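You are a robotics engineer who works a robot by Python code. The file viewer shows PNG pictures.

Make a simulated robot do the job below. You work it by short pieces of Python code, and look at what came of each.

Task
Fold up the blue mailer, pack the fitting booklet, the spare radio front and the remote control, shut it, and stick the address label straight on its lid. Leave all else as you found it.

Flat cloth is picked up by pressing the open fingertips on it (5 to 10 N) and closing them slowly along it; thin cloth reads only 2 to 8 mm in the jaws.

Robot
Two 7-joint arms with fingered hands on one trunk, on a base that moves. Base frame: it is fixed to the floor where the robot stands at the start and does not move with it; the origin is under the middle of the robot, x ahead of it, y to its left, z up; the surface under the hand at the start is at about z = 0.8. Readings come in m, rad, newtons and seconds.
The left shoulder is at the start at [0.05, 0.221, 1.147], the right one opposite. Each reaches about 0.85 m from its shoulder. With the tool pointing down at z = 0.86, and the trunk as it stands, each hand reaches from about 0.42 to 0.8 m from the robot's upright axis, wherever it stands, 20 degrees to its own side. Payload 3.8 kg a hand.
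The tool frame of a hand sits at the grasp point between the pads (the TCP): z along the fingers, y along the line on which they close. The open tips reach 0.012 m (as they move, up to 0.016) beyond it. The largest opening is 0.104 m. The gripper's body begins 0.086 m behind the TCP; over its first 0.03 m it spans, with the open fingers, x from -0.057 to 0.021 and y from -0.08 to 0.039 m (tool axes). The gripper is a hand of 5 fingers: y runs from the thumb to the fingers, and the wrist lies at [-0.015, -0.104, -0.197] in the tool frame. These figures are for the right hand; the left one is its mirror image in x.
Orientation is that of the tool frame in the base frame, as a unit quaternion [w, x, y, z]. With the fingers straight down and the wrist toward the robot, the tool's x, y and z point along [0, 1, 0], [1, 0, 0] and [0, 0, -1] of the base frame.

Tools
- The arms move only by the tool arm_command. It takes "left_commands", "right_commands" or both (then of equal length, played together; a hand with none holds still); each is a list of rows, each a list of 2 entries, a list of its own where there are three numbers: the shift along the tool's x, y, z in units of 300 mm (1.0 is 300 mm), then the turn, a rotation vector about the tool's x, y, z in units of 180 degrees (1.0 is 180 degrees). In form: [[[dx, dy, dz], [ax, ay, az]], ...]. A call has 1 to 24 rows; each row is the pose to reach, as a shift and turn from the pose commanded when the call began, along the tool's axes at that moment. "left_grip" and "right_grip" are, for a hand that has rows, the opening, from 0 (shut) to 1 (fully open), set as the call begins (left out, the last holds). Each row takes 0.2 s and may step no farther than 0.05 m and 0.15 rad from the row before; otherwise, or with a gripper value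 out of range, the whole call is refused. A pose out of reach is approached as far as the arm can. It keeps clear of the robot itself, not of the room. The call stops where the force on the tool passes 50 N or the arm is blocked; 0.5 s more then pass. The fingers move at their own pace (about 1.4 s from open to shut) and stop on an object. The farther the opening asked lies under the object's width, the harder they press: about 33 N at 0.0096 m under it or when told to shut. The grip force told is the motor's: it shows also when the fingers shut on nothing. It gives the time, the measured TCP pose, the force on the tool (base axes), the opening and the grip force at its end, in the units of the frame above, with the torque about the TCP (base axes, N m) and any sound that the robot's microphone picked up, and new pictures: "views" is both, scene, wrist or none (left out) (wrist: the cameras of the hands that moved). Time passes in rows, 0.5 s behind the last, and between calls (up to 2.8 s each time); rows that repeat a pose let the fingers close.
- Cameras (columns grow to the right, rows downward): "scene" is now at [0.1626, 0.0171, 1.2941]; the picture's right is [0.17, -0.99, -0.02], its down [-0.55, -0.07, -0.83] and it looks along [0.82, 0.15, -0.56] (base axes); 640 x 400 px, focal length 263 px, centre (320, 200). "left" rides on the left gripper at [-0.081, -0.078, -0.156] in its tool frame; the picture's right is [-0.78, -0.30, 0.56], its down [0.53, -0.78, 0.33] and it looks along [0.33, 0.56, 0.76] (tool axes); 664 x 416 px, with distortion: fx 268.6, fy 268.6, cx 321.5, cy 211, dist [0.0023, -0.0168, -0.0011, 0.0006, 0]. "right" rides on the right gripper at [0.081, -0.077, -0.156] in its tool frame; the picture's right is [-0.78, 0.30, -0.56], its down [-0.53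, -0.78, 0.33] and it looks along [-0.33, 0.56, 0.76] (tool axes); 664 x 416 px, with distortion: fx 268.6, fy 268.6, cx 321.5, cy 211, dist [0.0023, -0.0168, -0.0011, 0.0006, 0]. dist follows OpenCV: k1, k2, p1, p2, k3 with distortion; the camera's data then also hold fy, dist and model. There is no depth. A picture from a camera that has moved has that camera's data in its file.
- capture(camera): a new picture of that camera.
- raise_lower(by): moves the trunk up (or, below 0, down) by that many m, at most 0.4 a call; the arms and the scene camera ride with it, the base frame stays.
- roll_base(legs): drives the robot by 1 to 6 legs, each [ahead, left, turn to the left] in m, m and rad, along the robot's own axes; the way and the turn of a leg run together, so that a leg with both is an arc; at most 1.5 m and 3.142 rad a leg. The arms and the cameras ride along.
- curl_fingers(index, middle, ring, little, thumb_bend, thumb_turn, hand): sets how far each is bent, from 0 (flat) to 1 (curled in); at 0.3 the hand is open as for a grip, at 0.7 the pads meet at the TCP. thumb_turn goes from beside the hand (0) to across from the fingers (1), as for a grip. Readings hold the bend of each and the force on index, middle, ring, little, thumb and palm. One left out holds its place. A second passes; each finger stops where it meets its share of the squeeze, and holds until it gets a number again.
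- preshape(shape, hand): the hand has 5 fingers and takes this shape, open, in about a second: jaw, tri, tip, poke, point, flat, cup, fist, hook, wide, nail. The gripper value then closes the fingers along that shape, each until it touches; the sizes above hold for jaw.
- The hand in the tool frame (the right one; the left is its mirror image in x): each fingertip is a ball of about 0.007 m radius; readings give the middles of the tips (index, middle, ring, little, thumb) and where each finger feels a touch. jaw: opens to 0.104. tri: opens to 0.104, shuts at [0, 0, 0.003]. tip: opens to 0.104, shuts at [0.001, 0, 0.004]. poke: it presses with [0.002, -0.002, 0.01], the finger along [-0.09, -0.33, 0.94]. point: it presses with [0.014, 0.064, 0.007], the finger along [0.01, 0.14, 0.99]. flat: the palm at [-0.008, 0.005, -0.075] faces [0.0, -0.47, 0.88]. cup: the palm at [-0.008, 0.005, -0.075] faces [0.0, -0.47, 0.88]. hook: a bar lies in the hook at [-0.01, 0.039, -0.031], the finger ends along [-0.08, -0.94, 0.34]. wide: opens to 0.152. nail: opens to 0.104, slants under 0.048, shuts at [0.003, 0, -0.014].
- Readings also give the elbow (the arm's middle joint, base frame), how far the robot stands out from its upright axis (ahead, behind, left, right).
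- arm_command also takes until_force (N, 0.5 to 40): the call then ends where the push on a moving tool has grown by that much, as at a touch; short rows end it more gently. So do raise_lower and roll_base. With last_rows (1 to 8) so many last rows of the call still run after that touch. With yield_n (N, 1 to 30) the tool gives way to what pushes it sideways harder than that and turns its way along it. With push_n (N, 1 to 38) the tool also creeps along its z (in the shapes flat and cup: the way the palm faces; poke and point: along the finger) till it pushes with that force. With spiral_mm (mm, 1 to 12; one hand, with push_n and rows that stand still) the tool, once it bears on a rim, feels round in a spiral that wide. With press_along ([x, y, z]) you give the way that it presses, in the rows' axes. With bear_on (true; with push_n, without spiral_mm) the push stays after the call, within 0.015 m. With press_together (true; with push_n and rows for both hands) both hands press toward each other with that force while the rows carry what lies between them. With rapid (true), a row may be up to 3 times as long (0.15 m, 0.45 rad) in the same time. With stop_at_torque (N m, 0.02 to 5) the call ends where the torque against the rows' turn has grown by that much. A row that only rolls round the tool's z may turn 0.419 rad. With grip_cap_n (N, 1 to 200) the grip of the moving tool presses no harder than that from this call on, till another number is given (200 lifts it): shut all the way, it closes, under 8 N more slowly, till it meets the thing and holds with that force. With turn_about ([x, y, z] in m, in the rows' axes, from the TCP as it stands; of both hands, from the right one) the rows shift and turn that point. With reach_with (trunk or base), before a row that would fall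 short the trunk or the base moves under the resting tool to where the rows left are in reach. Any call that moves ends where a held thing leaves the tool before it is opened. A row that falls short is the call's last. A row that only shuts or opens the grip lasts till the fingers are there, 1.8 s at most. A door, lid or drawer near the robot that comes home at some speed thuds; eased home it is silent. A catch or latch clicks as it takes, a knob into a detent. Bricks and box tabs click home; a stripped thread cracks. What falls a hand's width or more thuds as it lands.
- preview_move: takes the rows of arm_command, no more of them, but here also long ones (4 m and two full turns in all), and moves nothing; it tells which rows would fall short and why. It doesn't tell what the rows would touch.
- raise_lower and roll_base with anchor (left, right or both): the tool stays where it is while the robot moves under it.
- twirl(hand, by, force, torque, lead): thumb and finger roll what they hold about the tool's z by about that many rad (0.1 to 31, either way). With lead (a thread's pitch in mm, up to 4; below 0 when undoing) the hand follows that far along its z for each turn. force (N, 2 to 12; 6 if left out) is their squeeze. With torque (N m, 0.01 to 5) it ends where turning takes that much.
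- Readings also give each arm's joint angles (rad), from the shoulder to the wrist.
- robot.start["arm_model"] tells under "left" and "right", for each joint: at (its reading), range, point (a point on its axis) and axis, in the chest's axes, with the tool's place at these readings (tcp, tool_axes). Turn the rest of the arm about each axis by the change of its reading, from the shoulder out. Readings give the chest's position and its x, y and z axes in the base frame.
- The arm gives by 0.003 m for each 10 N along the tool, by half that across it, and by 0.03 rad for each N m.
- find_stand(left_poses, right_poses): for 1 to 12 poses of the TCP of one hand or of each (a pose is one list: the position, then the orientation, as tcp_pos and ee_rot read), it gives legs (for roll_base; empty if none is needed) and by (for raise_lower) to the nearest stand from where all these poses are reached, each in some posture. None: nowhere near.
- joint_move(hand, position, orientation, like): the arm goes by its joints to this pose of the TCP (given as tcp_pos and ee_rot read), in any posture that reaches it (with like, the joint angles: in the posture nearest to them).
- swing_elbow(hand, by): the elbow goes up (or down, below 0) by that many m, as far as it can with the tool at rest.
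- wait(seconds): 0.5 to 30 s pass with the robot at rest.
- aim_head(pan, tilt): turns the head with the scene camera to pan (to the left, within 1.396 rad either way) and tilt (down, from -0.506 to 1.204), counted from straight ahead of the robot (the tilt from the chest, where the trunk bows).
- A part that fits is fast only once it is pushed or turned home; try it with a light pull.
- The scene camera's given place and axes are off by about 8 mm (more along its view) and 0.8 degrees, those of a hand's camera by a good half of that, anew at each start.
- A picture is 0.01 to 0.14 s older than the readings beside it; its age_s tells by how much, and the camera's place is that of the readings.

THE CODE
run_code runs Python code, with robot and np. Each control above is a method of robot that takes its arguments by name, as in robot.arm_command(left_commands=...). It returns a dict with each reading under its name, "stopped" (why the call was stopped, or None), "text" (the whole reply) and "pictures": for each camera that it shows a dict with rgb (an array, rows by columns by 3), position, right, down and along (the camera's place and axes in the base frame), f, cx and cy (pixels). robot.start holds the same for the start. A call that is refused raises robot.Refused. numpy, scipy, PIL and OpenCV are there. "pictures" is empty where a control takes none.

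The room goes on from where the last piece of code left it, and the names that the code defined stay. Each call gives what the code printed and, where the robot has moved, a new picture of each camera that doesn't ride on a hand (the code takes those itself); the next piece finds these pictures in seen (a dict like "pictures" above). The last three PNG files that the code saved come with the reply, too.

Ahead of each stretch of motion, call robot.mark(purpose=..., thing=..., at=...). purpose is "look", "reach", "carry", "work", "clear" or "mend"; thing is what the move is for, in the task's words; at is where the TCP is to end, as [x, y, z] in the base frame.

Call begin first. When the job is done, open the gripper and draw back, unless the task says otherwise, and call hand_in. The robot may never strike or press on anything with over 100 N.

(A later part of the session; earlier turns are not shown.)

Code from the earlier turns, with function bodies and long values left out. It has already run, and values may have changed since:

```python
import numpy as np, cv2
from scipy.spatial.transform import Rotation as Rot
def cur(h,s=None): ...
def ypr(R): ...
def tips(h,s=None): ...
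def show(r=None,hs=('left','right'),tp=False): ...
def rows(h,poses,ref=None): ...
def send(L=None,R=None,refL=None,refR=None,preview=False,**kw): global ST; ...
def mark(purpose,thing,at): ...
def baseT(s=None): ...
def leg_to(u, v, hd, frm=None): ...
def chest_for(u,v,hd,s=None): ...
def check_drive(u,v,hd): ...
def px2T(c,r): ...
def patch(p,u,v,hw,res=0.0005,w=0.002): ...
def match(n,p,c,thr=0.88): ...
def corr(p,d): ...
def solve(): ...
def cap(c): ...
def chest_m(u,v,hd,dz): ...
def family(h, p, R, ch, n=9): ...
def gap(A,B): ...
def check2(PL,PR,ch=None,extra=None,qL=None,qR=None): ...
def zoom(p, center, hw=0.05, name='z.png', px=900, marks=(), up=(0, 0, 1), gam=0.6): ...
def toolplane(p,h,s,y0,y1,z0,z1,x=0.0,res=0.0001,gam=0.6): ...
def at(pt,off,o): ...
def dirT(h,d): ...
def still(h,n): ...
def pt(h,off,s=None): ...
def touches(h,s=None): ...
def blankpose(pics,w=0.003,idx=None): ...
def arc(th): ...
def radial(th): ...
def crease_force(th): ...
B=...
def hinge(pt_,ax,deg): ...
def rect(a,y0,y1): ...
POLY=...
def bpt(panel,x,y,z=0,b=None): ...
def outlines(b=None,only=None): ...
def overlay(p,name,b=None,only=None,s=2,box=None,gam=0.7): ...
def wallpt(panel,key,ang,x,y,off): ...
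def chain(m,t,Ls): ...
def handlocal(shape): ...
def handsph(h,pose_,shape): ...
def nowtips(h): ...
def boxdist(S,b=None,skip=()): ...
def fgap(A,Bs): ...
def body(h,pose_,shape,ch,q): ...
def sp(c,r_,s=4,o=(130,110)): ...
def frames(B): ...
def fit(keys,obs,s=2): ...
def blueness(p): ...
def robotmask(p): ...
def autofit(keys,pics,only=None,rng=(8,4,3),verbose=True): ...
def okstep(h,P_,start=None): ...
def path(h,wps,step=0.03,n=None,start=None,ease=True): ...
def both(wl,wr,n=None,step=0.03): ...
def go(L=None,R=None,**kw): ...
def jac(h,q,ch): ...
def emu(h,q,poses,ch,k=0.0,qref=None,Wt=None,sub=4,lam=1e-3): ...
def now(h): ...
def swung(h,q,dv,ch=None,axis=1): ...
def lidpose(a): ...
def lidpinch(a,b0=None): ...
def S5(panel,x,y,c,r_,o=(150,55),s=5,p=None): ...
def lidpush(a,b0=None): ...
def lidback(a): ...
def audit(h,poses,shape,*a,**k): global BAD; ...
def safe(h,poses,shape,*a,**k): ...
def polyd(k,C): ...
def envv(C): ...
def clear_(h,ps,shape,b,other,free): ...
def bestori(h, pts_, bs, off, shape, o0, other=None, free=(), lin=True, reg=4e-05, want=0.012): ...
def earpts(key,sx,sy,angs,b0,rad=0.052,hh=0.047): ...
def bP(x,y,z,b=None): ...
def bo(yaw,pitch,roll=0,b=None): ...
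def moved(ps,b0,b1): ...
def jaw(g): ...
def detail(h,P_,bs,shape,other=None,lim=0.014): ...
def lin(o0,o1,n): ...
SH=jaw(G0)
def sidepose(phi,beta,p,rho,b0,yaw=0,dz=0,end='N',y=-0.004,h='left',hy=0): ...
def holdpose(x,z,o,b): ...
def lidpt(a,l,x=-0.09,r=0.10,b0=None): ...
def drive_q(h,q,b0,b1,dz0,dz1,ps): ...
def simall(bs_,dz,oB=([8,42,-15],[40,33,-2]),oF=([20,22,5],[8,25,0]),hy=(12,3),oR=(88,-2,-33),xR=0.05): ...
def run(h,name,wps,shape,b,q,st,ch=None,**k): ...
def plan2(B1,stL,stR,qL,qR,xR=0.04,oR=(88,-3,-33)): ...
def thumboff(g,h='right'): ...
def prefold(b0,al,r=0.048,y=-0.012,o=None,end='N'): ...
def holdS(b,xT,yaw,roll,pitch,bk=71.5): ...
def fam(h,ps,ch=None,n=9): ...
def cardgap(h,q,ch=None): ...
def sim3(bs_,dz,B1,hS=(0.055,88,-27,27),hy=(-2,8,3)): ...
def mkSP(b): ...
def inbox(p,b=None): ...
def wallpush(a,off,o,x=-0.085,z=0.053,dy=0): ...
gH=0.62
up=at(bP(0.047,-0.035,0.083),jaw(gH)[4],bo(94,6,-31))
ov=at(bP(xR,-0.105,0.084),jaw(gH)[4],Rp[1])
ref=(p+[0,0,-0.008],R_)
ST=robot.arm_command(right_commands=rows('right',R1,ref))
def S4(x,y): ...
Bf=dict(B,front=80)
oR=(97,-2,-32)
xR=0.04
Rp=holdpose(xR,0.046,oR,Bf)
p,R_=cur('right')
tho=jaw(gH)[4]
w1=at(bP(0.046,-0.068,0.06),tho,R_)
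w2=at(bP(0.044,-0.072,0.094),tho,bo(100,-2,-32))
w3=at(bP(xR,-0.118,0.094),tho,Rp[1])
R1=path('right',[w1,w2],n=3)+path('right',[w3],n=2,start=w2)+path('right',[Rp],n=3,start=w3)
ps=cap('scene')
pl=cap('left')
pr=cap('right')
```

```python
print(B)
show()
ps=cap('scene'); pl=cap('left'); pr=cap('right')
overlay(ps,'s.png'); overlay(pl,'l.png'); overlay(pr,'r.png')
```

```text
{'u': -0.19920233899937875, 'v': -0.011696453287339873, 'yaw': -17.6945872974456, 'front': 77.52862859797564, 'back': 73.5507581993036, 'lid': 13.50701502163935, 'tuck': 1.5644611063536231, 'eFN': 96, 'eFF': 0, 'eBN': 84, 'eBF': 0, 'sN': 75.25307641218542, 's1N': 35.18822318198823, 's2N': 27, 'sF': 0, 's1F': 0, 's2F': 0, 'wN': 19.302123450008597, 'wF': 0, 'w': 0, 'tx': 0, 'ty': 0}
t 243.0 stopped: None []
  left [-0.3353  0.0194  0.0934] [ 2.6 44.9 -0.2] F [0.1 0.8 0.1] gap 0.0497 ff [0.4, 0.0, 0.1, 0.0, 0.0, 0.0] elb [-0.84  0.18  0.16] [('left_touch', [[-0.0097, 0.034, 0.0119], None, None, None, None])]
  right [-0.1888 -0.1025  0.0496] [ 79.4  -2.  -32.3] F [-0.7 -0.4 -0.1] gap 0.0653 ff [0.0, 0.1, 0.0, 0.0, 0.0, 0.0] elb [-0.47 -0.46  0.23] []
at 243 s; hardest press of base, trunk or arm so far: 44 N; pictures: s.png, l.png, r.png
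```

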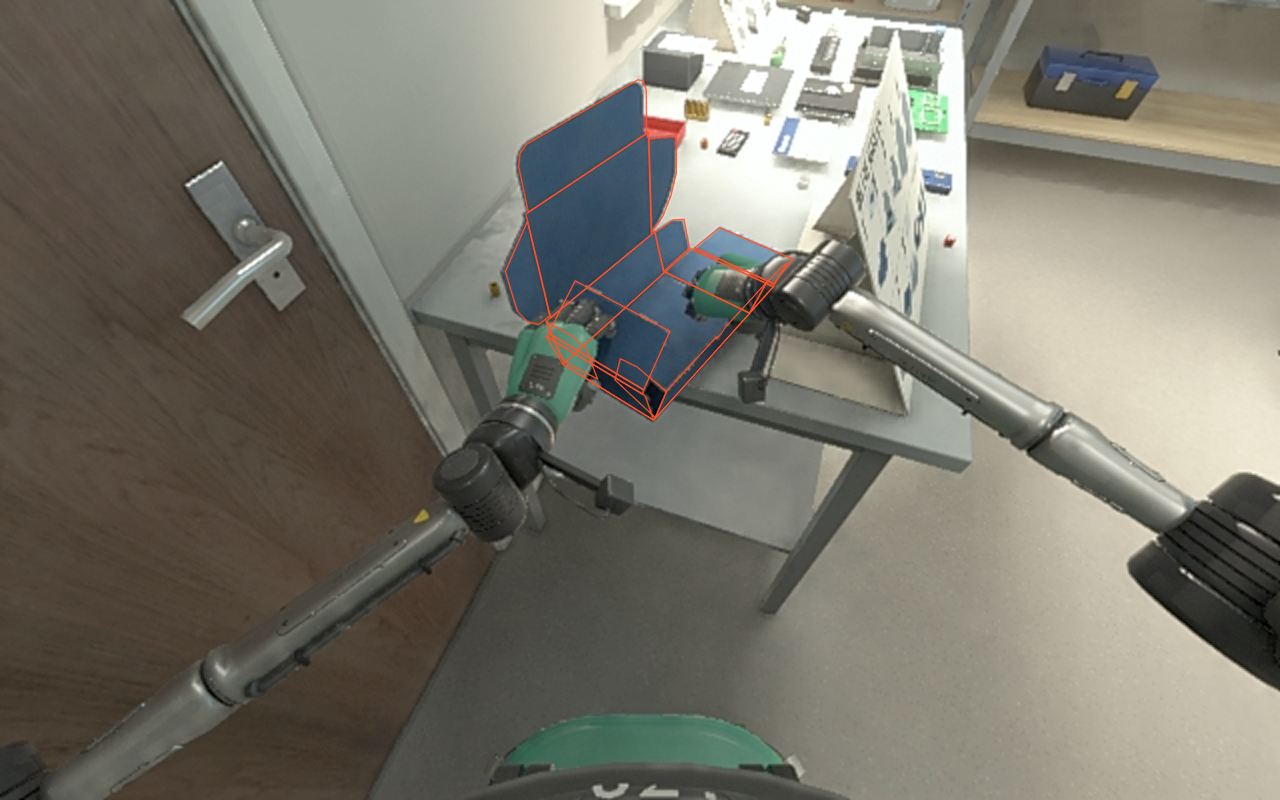

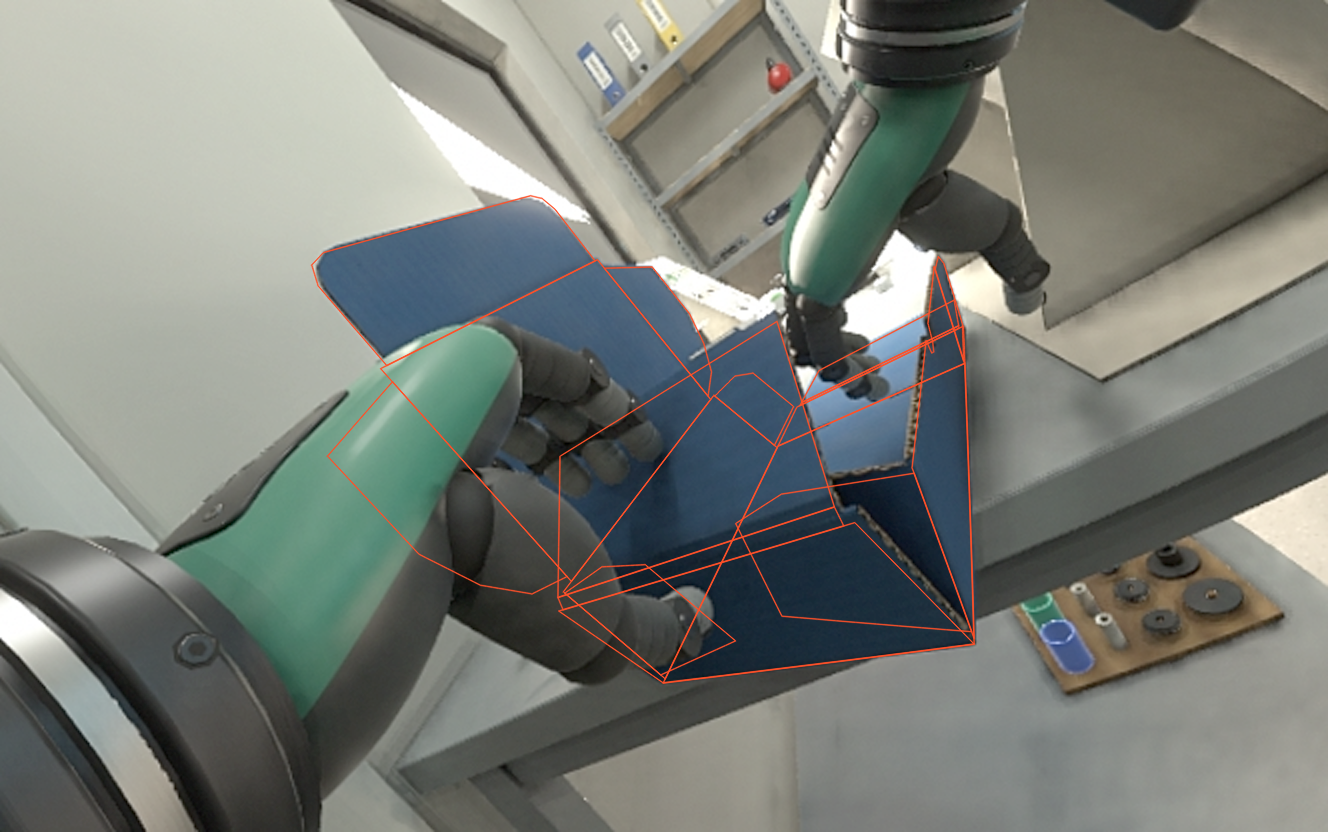

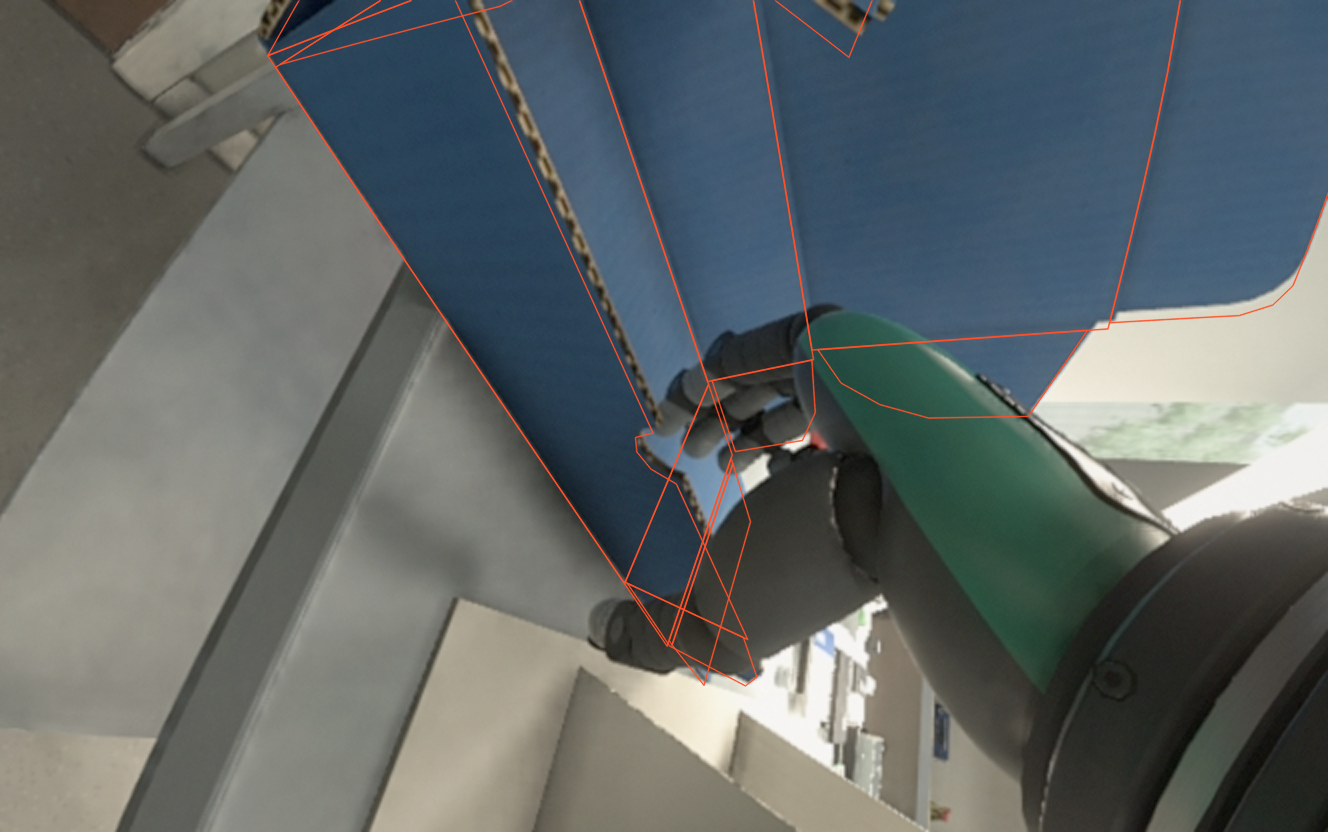

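```python
print(POLY)
print(tips('left'),tips('right'))
print([inbox(p).round(4) for p in tips('right')])
print(ST['text'][:2500])
```

```text
{'base': [(-0.117, -0.075), (0.117, -0.075), (0.117, 0.075), (-0.117, 0.075)], 'front': [(-0.1145, -0.075), (0.1145, -0.075), (0.1145, -0.1445), (0.011, -0.1445), (0.007, -0.1365), (0, -0.134), (-0.007, -0.1365), (-0.011, -0.1445), (-0.1145, -0.1445)], 'back': [(-0.1145, 0.075), (0.1145, 0.075), (0.1145, 0.1435), (-0.1145, 0.1435)], 'lid': [(-0.1068, 0.1435), (0.1068, 0.1435), (0.1068, 0.2885), (-0.1068, 0.2885)], 'tuck': [(-0.103, 0.2885), (0.103, 0.2885), (0.103, 0.338), (0.098, 0.349), (0.088, 0.3535), (-0.088, 0.3535), (-0.098, 0.349), (-0.103, 0.338)], 'eFN': [(-0.1145, -0.078), (-0.185, -0.078), (-0.185, -0.127), (-0.16, -0.139), (-0.1145, -0.1425)], 'eBN': [(-0.1145, 0.078), (-0.185, 0.078), (-0.185, 0.127), (-0.16, 0.139), (-0.1145, 0.1425)], 'sN': [(-0.117, -0.075), (-0.188, -0.075), (-0.188, 0.075), (-0.117, 0.075)], 's1N': [(-0.188, -0.0715), (-0.194, -0.0715), (-0.194, 0.0715), (-0.188, 0.0715)], 's2N': [(-0.194, -0.0715), (-0.264, -0.068), (-0.264, 0.068), (-0.194, 0.0715)], 'wN': [(-0.1068, 0.147), (-0.135, 0.158), (-0.155, 0.18), (-0.168, 0.208), (-0.168, 0.261), (-0.1068, 0.28)], 'eFF': [(0.1145, -0.078), (0.185, -0.078), (0.185, -0.127), (0.16, -0.139), (0.1145, -0.1425)], 'eBF': [(0.1145, 0.078), (0.185, 0.078), (0.185, 0.127), (0.16, 0.139), (0.1145, 0.1425)], 'sF': [(0.117, -0.075), (0.188, -0.075), (0.188, 0.075), (0.117, 0.075)], 's1F': [(0.188, -0.0715), (0.194, -0.0715), (0.194, 0.0715), (0.188, 0.0715)], 's2F': [(0.194, -0.0715), (0.264, -0.068), (0.264, 0.068), (0.194, 0.0715)], 'wF': [(0.1068, 0.147), (0.135, 0.158), (0.155, 0.18), (0.168, 0.208), (0.168, 0.261), (0.1068, 0.28)]}
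[[-0.30952924  0.01432411  0.11269528]
 [-0.31015424  0.03131604  0.1133306 ]
 [-0.31267503  0.04803079  0.11601999]
 [-0.32199954  0.06356446  0.12515719]
 [-0.3569436   0.01900017  0.06775896]] [[-0.18345272 -0.0639998   0.04165152]
 [-0.17005465 -0.06605102  0.05185026]
 [-0.15827309 -0.0682732   0.06226739]
 [-0.1513532  -0.06578271  0.08068294]
 [-0.1953848  -0.14266583  0.04779989]]
[array([ 0.0309, -0.045 ,  0.0402]), array([ 0.0443, -0.0429,  0.0504]), array([ 0.0562, -0.0415,  0.0608]), array([ 0.062 , -0.037 ,  0.0792]), array([ 0.0434, -0.1236,  0.0463])]
t: 243.0
left_tcp_pos: [0.4168, 0.1874, 0.8934]
left_ee_rot: [0.329, 0.793, 0.474, 0.194]
left_ft_force: [0.5, 0.6, 0.1]
left_torque: [-0.01, -0.02, 0.0]
left_finger_gap: 0.0497
left_gripper_force: 0.1
left_shape: jaw
left_bend: [0.51, 0.51, 0.5, 0.51, 0.51, 1.0]
left_finger forces: [0.4, 0.0, 0.1, 0.0, 0.0, 0.0]
left_fingertips: [[-0.0063, 0.0317, 0.0044], [0.0107, 0.0323, 0.004], [0.0275, 0.033, 0.0008], [0.0434, 0.0334, -0.0118], [0.0007, -0.0334, 0.0029]]
left_touch: [[-0.0097, 0.034, 0.0119], -, -, -, -]
left_joint angles: [0.195, 0.602, -0.766, 2.007, -0.703, -0.597, 1.237]
left_elbow: [0.0632, 0.5822, 0.9645]
right_tcp_pos: [0.4798, 0.0075, 0.8496]
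right_ee_rot: [0.254, 0.345, 0.896, -0.114]
right_ft_force: [-0.8, 0.0, -0.1]
right_torque: [-0.03, 0.0, -0.01]
right_finger_gap: 0.0653
right_gripper_force: 0.1
right_shape: jaw
right_bend: [0.45, 0.45, 0.45, 0.45, 0.44, 0.99]
right_finger forces: [0.0, 0.1, 0.0, 0.0, 0.0, 0.0]
right_fingertips: [[0.0058, 0.039, 0.0044], [-0.0111, 0.0394, 0.003], [-0.0268, 0.0393, 0.0006], [-0.042, 0.0426, -0.0117], [0.0002, -0.0406, 0.0034]]
right_joint angles: [0.812, 0.572, -0.962, 1.567, -2.594, 0.878, 2.796]
right_elbow: [0.0548, -0.1592, 1.0301]
right joints allow a turn about the tool's z of: [0.175, -1.92]
trunk travel left (down, up): [-0.285, 0.171]
robot x, y, heading: [-0.0917, 0.2369, -0.193]
stands out: [0.662, 0.352, 0.445, 0.439]
chest position: [-0.0978, 0.2375, 1.2133]
chest axes: [[0.9779, -0.1936, -0.079], [0.1942, 0.981, 0.0], [0.0775, -0.0153, 0.9969]]
head pan, tilt: [0.0, 0.85]
hardest press of base, trunk or arm so far: 44 N
stops so far: 1
at 243 s; hardest press of base, trunk or arm so far: 44 N; pictures: none, as the robot has not moved
```

```python
mark('reach','blue mailer: front wall',cur('right')[0])
go(R=still('right',1),right_grip=0.0)
show(tp=True)
print([inbox(p).round(4) for p in tips('right')])
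ps=cap('scene'); pl=cap('left'); pr=cap('right')
overlay(pl,'l.png'); overlay(pr,'r.png')
```

```text
t 245.7 stopped: None []
  left [-0.3351  0.0194  0.0935] [ 2.5 44.8 -0.3] F [-0.4 -0.9  0.4] gap 0.0494 ff [0.5, 0.0, 0.0, 0.0, 0.0, 0.0] elb [-0.84  0.18  0.16] [('left_mean force', [-0.1, -0.03, 0.3]), ('left_touch', [[-0.0103, 0.0344, 0.0117], None, None, None, None])]
   tips [[-0.3093, 0.0143, 0.1128], [-0.3099, 0.0313, 0.1134], [-0.3124, 0.048, 0.116], [-0.3217, 0.0636, 0.1252], [-0.3568, 0.019, 0.0679]] bend [0.51, 0.51, 0.5, 0.51, 0.51, 1.0]
  right [-0.1883 -0.1023  0.0498] [ 79.3  -1.9 -32.4] F [1.5 1.6 1.1] gap 0.0 ff [16.4, 5.4, 1.1, 0.0, 21.5, 0.1] elb [-0.47 -0.46  0.23] [('right_mean force', [0.16, 0.22, 0.04]), ('right_touch', [[0.0093, 0.0032, 0.0055], [-0.0098, -0.0013, 0.0048], [-0.0266, -0.0042, 0.0019], None, [0.0014, -0.0026, 0.0015]])]
   tips [[-0.1914, -0.0947, 0.0424], [-0.177, -0.1011, 0.0531], [-0.1638, -0.1052, 0.0639], [-0.1589, -0.1057, 0.0832], [-0.1897, -0.1096, 0.0468]] bend [0.69, 0.71, 0.71, 0.72, 0.7, 1.0]
[array([ 0.0327, -0.0767,  0.0409]), array([ 0.0483, -0.0784,  0.0516]), array([ 0.0621, -0.0783,  0.0624]), array([ 0.0669, -0.0774,  0.0817]), array([ 0.0388, -0.0904,  0.0453])]
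at 246 s; hardest press of base, trunk or arm so far: 44 N; pictures: scene, l.png, r.png
```

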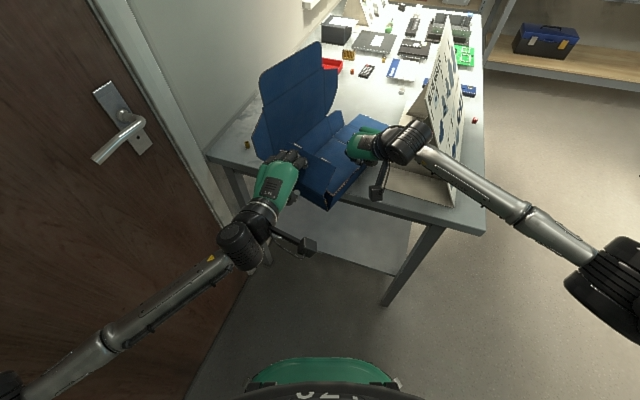

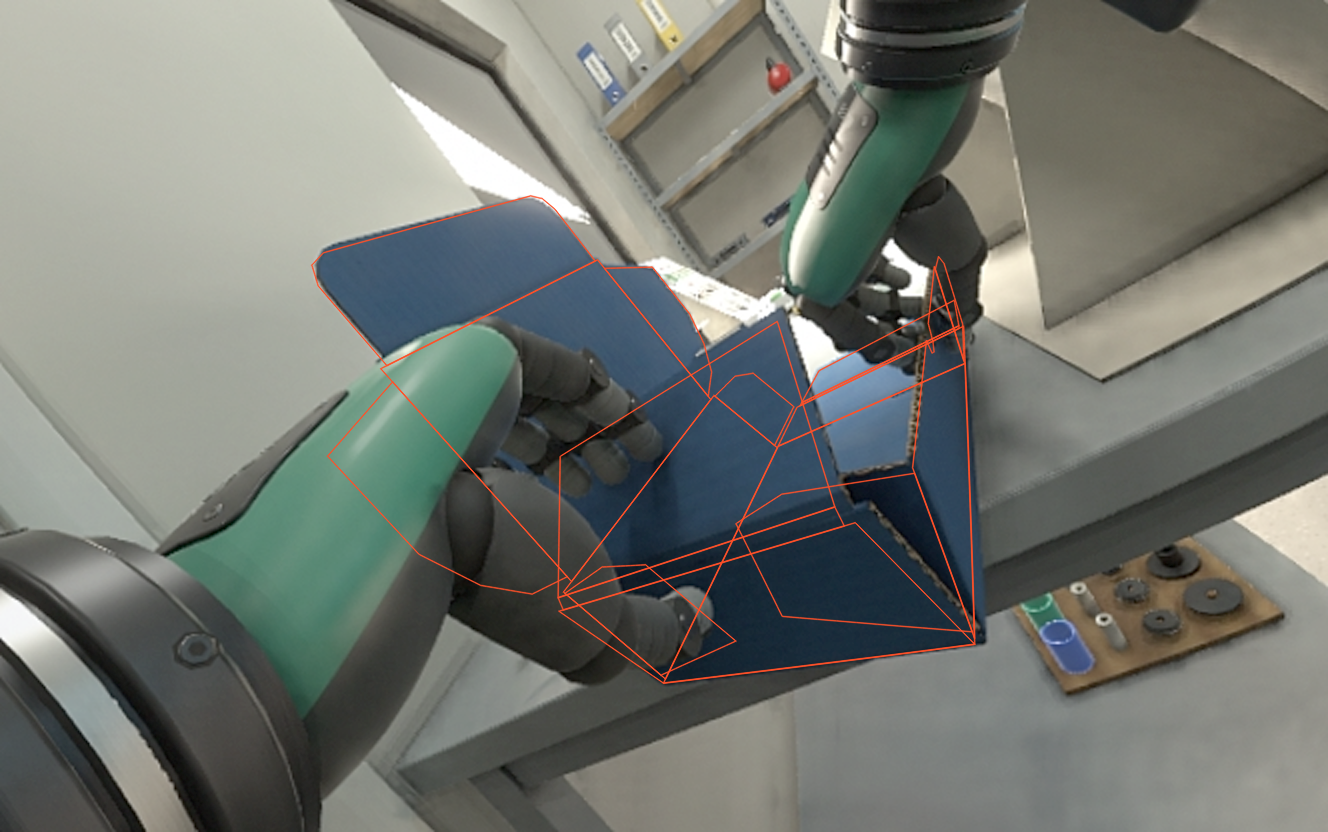

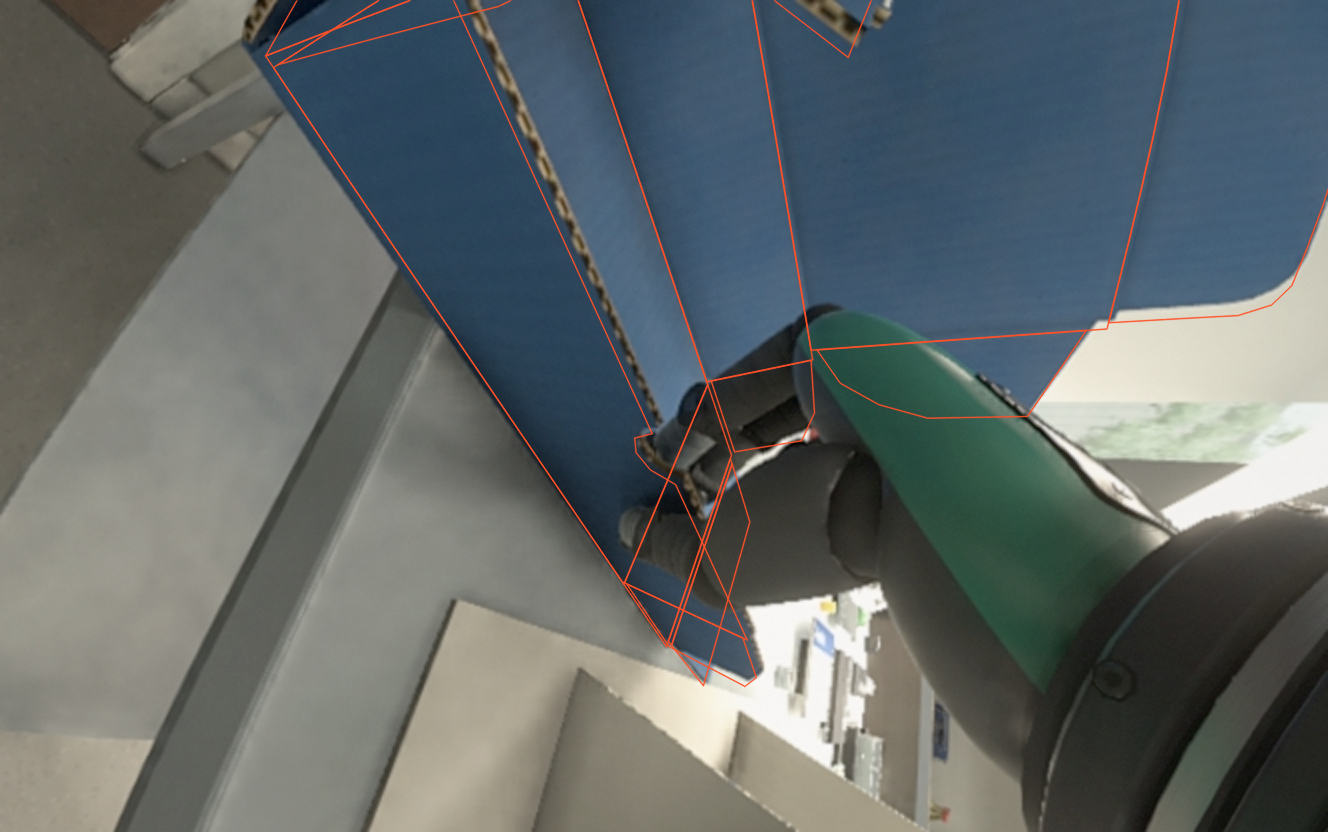

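```python
autofit(['u','v','yaw','front','back','lid','sN','s1N'],[ps,pl,pr])
print([inbox(p).round(4) for p in tips('right')])
b1=dict(B,u=-0.2,v=0.02,yaw=-4,front=91)
pr0,Rr0=cur('right'); pl0,Rl0=cur('left')
xb=inbox(pr0); print('tcp in box',xb, ypr(Rr0))
Rr1=Rot.from_euler('z',b1['yaw']-B['yaw']-3,degrees=True).as_matrix()@Rr0
print(ypr(Rr1))
SP=mkSP(b1)
for p,b in SP[5:]: print(p[0].round(4),ypr(p[1]),b['sN'],b['s1N']*2)
print(moved(cur('left'),B,b1)[0])
overlay(pl,'l.png'); overlay(pr,'r.png')
```

```text
{'u': -0.201, 'v': -0.0135, 'yaw': -17.1, 'front': 79.7, 'back': 74.0, 'lid': 12.9, 'sN': 79.4, 's1N': 27.1} n [168, 129, 53] med 0.5
[array([ 0.033 , -0.0748,  0.0409]), array([ 0.0487, -0.0767,  0.0516]), array([ 0.0624, -0.0767,  0.0624]), array([ 0.0673, -0.0758,  0.0817]), array([ 0.039 , -0.0885,  0.0453])]
tcp in box [ 0.03818204 -0.08119038  0.0483    ] [ 79.3  -1.9 -32.4]
[ 89.3  -1.9 -32.4]
[-0.3415  0.0204  0.0925] [ 5. 66.  0.] 90 0.0
[-0.3237  0.019   0.0957] [ 3.8 60.   0. ] 90 25.0
[-0.3101  0.0179  0.092 ] [ 2.8 50.   0. ] 90 48.0
[-0.3026  0.0173  0.0852] [ 1.8 35.   0. ] 90 70.0
[-0.2983  0.0173  0.0743] [ 0.8 26.   0. ] 90 90.0
[-0.296   0.0175  0.0614] [-0.1 17.   0. ] 90 110.0
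[-0.2942  0.0179  0.0449] [-1.  5.  0.] 90 130.0
[-0.33810845  0.02172006  0.0935    ]
at 246 s; hardest press of base, trunk or arm so far: 44 N; pictures: l.png, r.png
```

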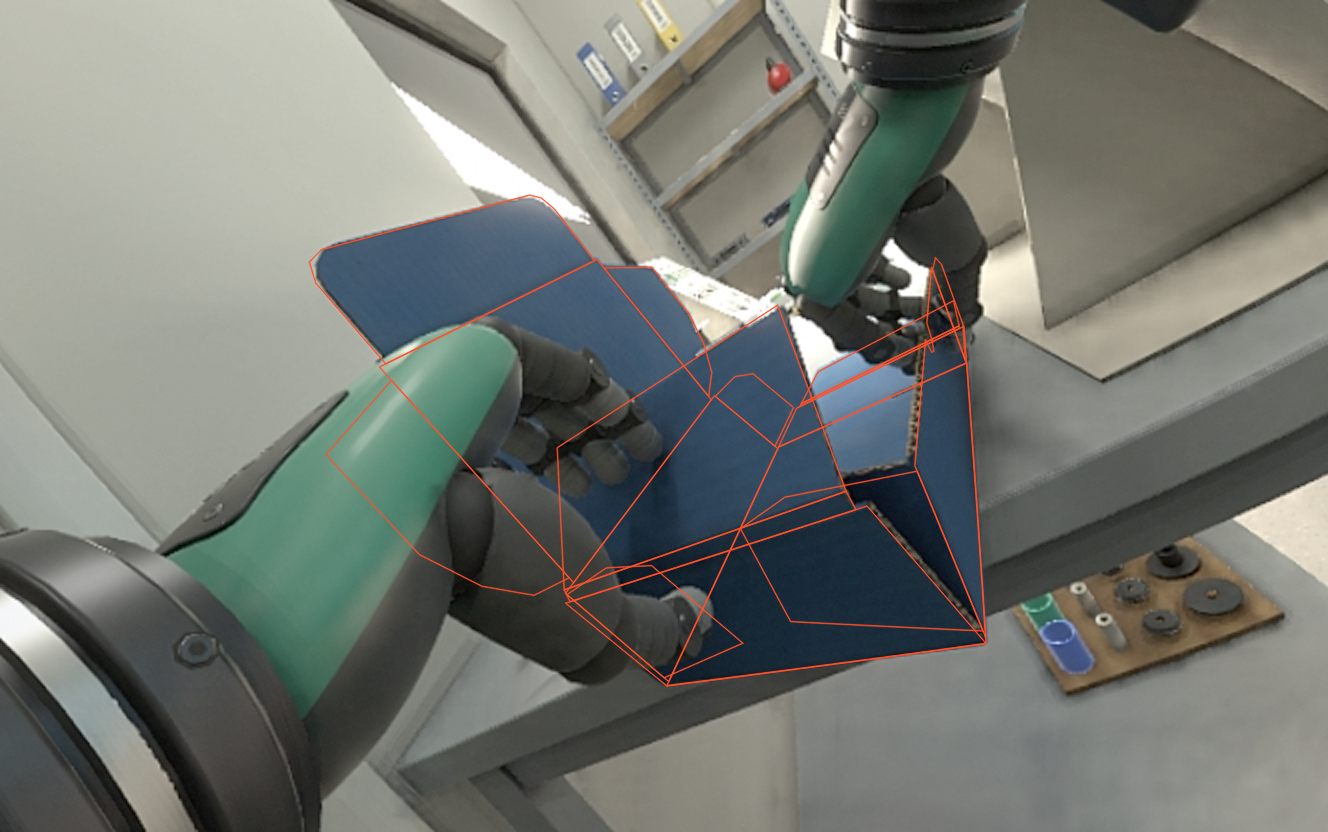

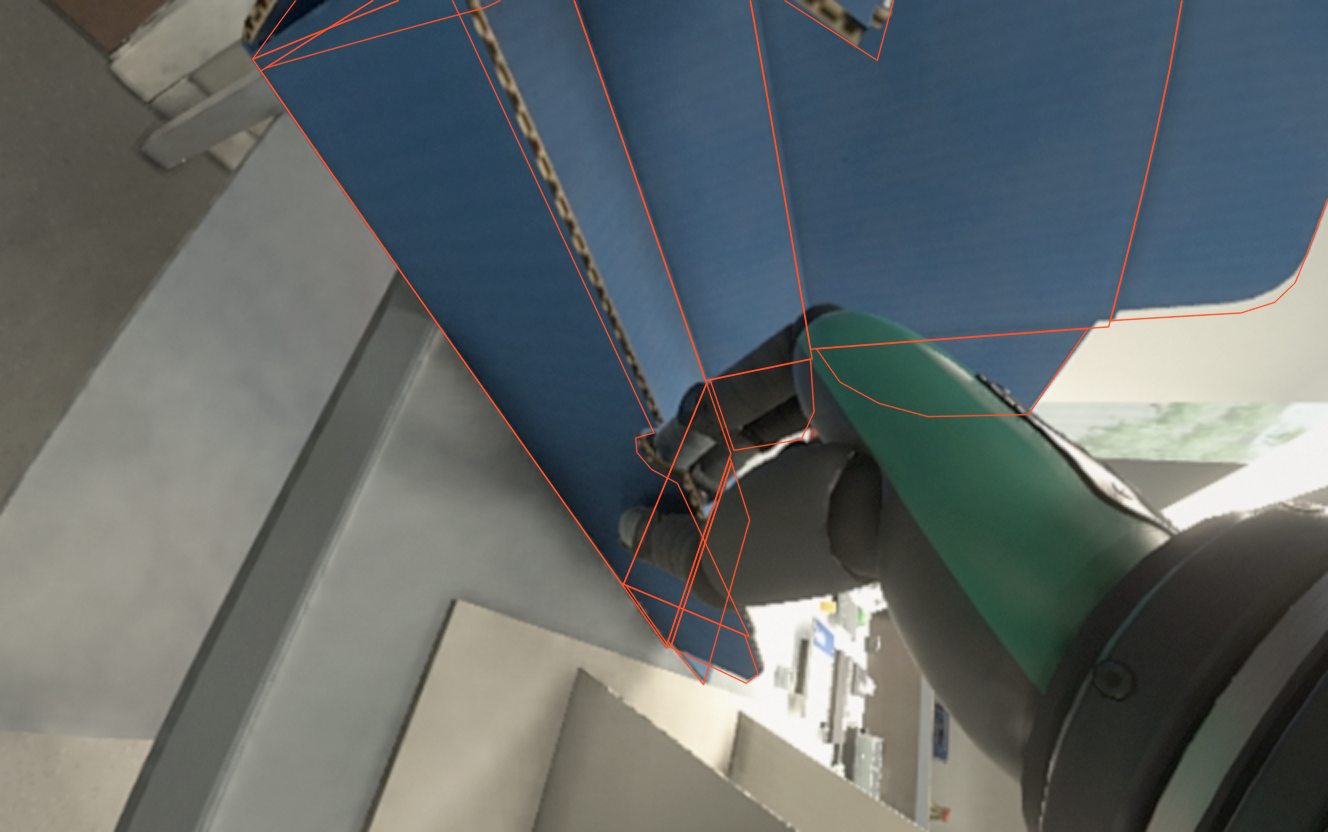

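```python
b1=dict(B,u=-0.197,v=0.018,yaw=-4,front=91)
def wallmoved(ps,b0,b1,frac=1.0):
    F0=frames(b0)['front'];F1=frames(b1)['front'];M=F1@np.linalg.inv(F0)
    p=M[:3,:3]@ps[0]+M[:3,3]
    bh=dict(b1,front=b0['front']+(b1['front']-b0['front'])*frac);M2=frames(bh)['front']@np.linalg.inv(F0)
    return p,M2[:3,:3]@ps[1]
for frac in (0,0.5,1):
    e=wallmoved(cur('right'),B,b1,frac);print(e[0].round(4),ypr(e[1]))
    P_=path('right',[e],n=6)
    audit('right',P_,'sh0',bs=b1,skip=('front',),other=now('left'))
    send(R=P_,preview=True)
```

```text
[-0.1639 -0.0561  0.0501] [ 92.3  -1.9 -32.4]
right err 0.000 {'card': (0.001, 'wrist', 3)} min|j6| 0.76 limit j7 0.25 q [ 0.95  0.46 -1.02  1.3  -2.27  0.76  2.38]
every row is in reach
right fingertips at the last pose, as now bent (base frame): [[0.522, 0.042, 0.842], [0.534, 0.033, 0.852], [0.544, 0.024, 0.863], [0.55, 0.023, 0.882], [0.52, 0.03, 0.847]]
[-0.1639 -0.0561  0.0501] [ 95.8  -8.5 -31.6]
right err 0.000 {'card': (0.007, 'wrist', 2)} min|j6| 0.86 limit j7 0.25 q [ 0.99  0.41 -1.04  1.26 -2.31  0.86  2.39]
every row is in reach
right fingertips at the last pose, as now bent (base frame): [[0.522, 0.041, 0.841], [0.534, 0.034, 0.852], [0.545, 0.025, 0.863], [0.552, 0.026, 0.881], [0.52, 0.03, 0.848]]
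[-0.1639 -0.0561  0.0501] [ 99.2 -15.  -30.4]
right err 0.000 {'card': (0.011, 'wrist', 1)} min|j6| 0.89 limit j7 0.25 q [ 1.03  0.36 -1.06  1.21 -2.35  0.95  2.39]
every row is in reach
right fingertips at the last pose, as now bent (base frame): [[0.521, 0.041, 0.841], [0.534, 0.034, 0.851], [0.546, 0.027, 0.862], [0.554, 0.028, 0.88], [0.52, 0.029, 0.848]]
at 246 s; hardest press of base, trunk or arm so far: 44 N; pictures: scene
```

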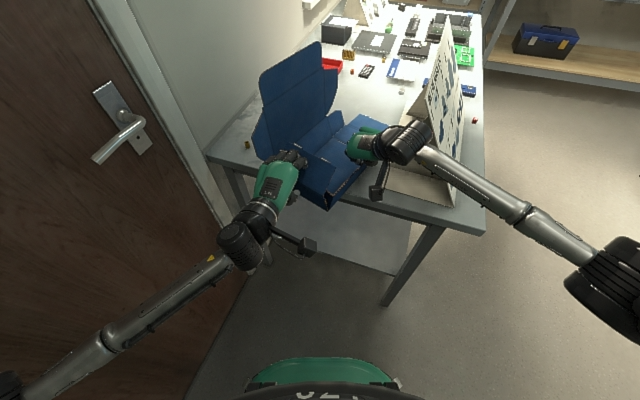

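```python
e=wallmoved(cur('right'),B,b1,0.9)
mid=wallmoved(cur('right'),B,dict(B,u=(B['u']+b1['u'])/2,v=B['v']+0.008,yaw=B['yaw']+5,front=88),1.0)
mid=(mid[0]+[0,0,-0.001],mid[1]); e=(e[0]+[0,0,-0.003],e[1])
PR=path('right',[mid,e],n=7)
SR,qR=audit('right',PR,'sh0',bs=b1,skip=('front',),other=now('left'))
SP=mkSP(b1)
for p,b in SP[6:]:
    print(b['s1N']*2,{k:v for k,v in boxdist(SR,b,('front',)).items() if v[0]<0.04},fgap(handsph('left',p,SH),SR))
    print('    L',{k:v for k,v in boxdist(handsph('left',p,SH),b).items() if v[0]<0.012})
```

```text
right err 0.000 {'card': (0.011, 'wrist', 1)} min|j6| 0.90 limit j7 0.24 q [ 1.01  0.37 -1.05  1.22 -2.35  0.93  2.39]
25.0 {'base': (0.029, 'f0tip')} (0.071, 'f0tip', 'palm')
    L {'sN': (0.011, 'thumbtip'), 's2N': (-0.001, 'f0tip')}
48.0 {'base': (0.029, 'f0tip'), 's2N': (0.025, 'palm')} (0.054, 'f0tip', 'mcp')
    L {'sN': (0.002, 'thumbtip'), 's1N': (0.004, 'thumbtip'), 's2N': (-0.001, 'f0tip')}
70.0 {'base': (0.029, 'f0tip'), 's2N': (0.018, 'mcp')} (0.041, 'f0tip', 'mcp')
    L {'eFN': (0.01, 'thumbtip'), 'sN': (0.001, 'thumbtip'), 's1N': (0.004, 'thumbtip'), 's2N': (-0.0, 'f1tip')}
90.0 {'base': (0.029, 'f0tip'), 's2N': (0.021, 'mcp')} (0.03, 'f0', 'mcp')
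    L {'eFN': (0.008, 'thumbtip'), 'sN': (-0.0, 'thumbtip'), 's1N': (0.008, 'thumbtip'), 's2N': (-0.0, 'f1tip')}
110.0 {'base': (0.029, 'f0tip')} (0.024, 'f0', 'mcp')
    L {'eFN': (0.009, 'thumbtip'), 'sN': (-0.0, 'thumbtip'), 's2N': (-0.001, 'f1tip')}
130.0 {'base': (0.029, 'f0tip')} (0.016, 'f0', 'mcp')
    L {'eFN': (0.009, 'thumbtip'), 'sN': (-0.0, 'thumbtip'), 's2N': (-0.001, 'f1tip')}
at 246 s; hardest press of base, trunk or arm so far: 44 N; pictures: none, as the robot has not moved
```

```python
mark('work','blue mailer: hold the front wall upright',e[0])
go(R=PR+[PR[-1]])
show(tp=True)
B.update(b1)
ps=cap('scene'); pl=cap('left'); pr=cap('right')
autofit(['u','v','yaw','front','back','lid','sN','s1N'],[ps,pl,pr])
print([inbox(p).round(4) for p in tips('right')])
overlay(ps,'s.png',box=(200,20,480,260),s=4); overlay(pl,'l.png'); overlay(pr,'r.png')
```

```text
t 247.6 stopped: None []
  left [-0.3364  0.0197  0.093 ] [ 2.6 44.8 -0.1] F [-0.1 -0.3  0.3] gap 0.0494 ff [0.0, 0.0, 0.0, 0.0, 0.0, 0.0] elb [-0.84  0.18  0.16] []
   tips [[-0.3106, 0.0145, 0.1122], [-0.3112, 0.0315, 0.1129], [-0.3137, 0.0482, 0.1157], [-0.3231, 0.0637, 0.1249], [-0.3581, 0.0193, 0.0674]] bend [0.51, 0.51, 0.5, 0.51, 0.51, 1.0]
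  right [-0.1657 -0.0566  0.0493] [ 98.4 -13.7 -30.6] F [-0.7 -2.5  6.3] gap 0.0 ff [20.6, 7.0, 2.0, 0.1, 32.9, 0.1] elb [-0.44 -0.39  0.25] [('right_touch', [[0.0081, 0.0036, 0.0043], [-0.0085, -0.0017, 0.0027], [-0.0266, -0.0072, -0.0007], None, [0.0005, -0.002, 0.0019]])]
   tips [[-0.1692, -0.0524, 0.042], [-0.1553, -0.0518, 0.0517], [-0.1428, -0.0555, 0.0646], [-0.1358, -0.0475, 0.0812], [-0.1656, -0.0637, 0.0477]] bend [0.7, 0.71, 0.72, 0.72, 0.7, 1.0]
{'u': -0.1909, 'v': 0.0199, 'yaw': -10.4, 'front': 71.1, 'back': 75.5, 'lid': 10.8, 'sN': 78.4, 's1N': 6.2} n [152, 124, 57] med 0.72
[array([ 0.0344, -0.0672,  0.0405]), array([ 0.048 , -0.064 ,  0.0502]), array([ 0.061 , -0.0655,  0.0631]), array([ 0.0664, -0.0563,  0.0797]), array([ 0.04  , -0.0776,  0.0462])]
at 248 s; hardest press of base, trunk or arm so far: 44 N; pictures: scene, s.png, l.png, r.png
```

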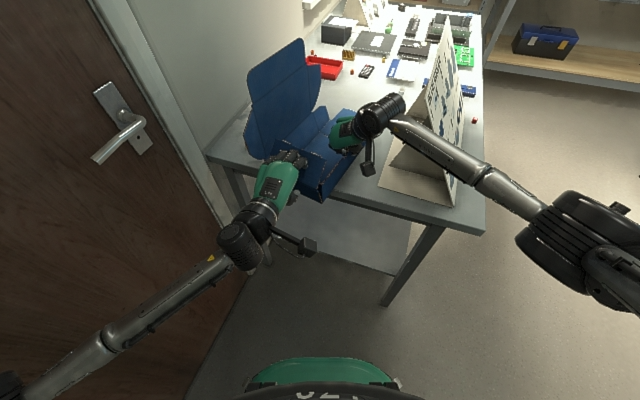

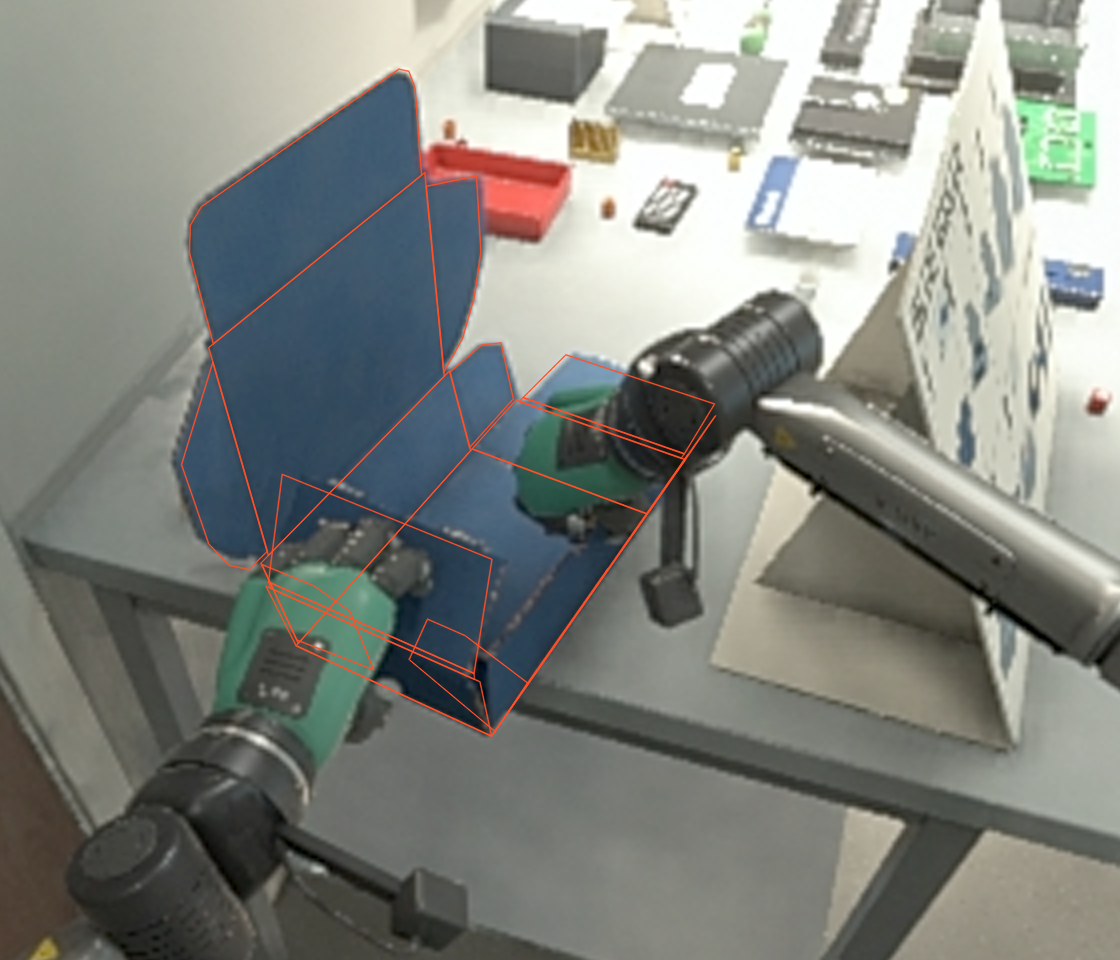

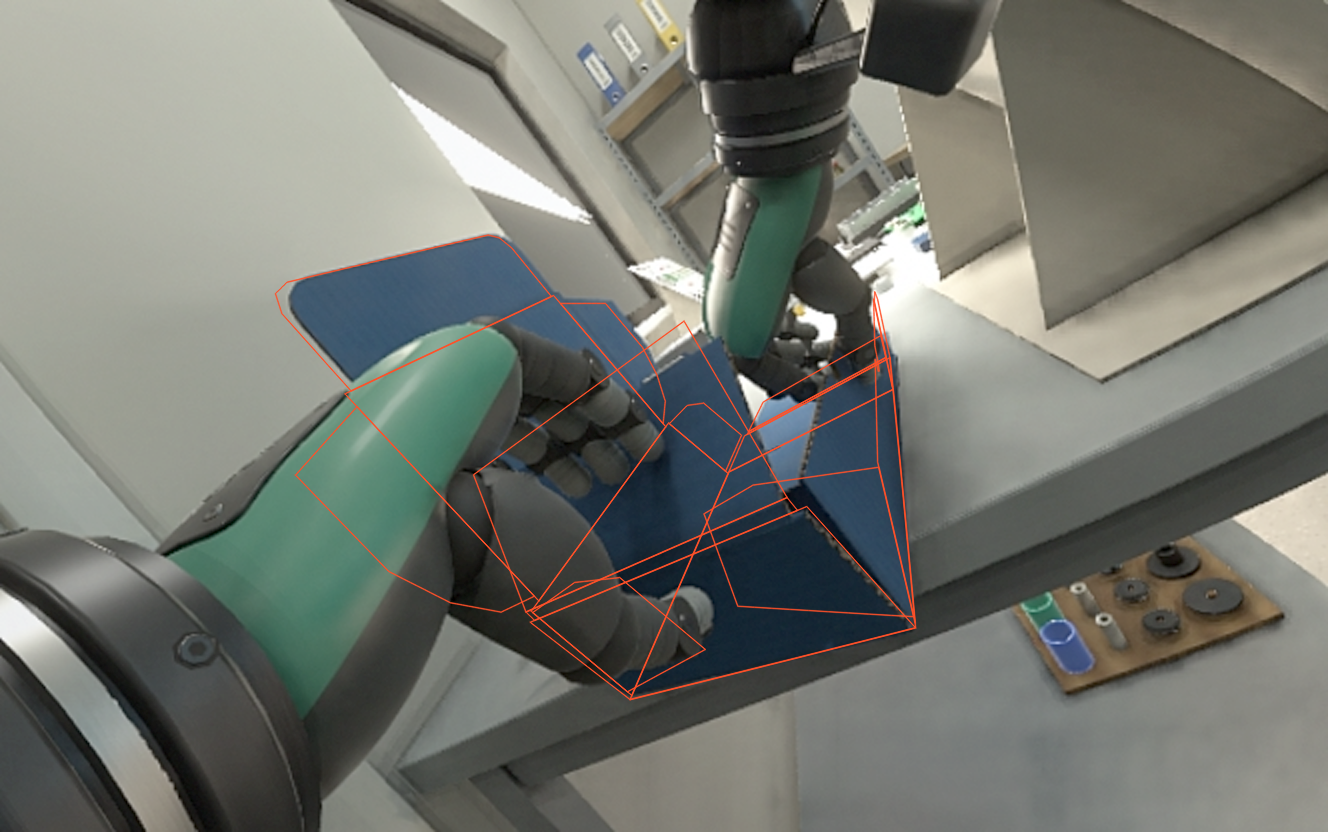

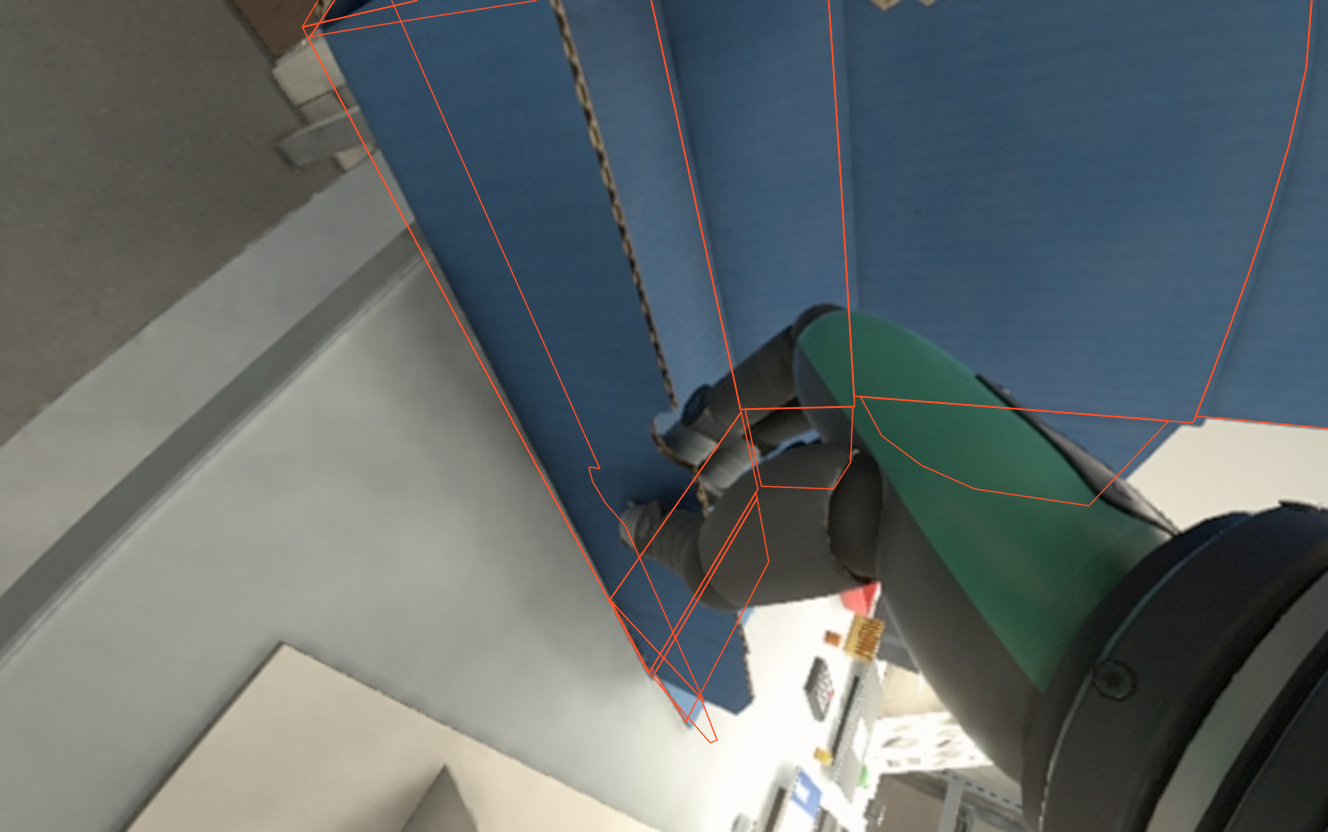

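```python
B.update(front=93,s1N=30,s2N=27,sN=80)
overlay(pl,'l.png',box=(290,130,480,340),s=5); overlay(pr,'r.png',box=(130,0,500,380),s=3)
```

```text
at 248 s; hardest press of base, trunk or arm so far: 44 N; pictures: l.png, r.png
```

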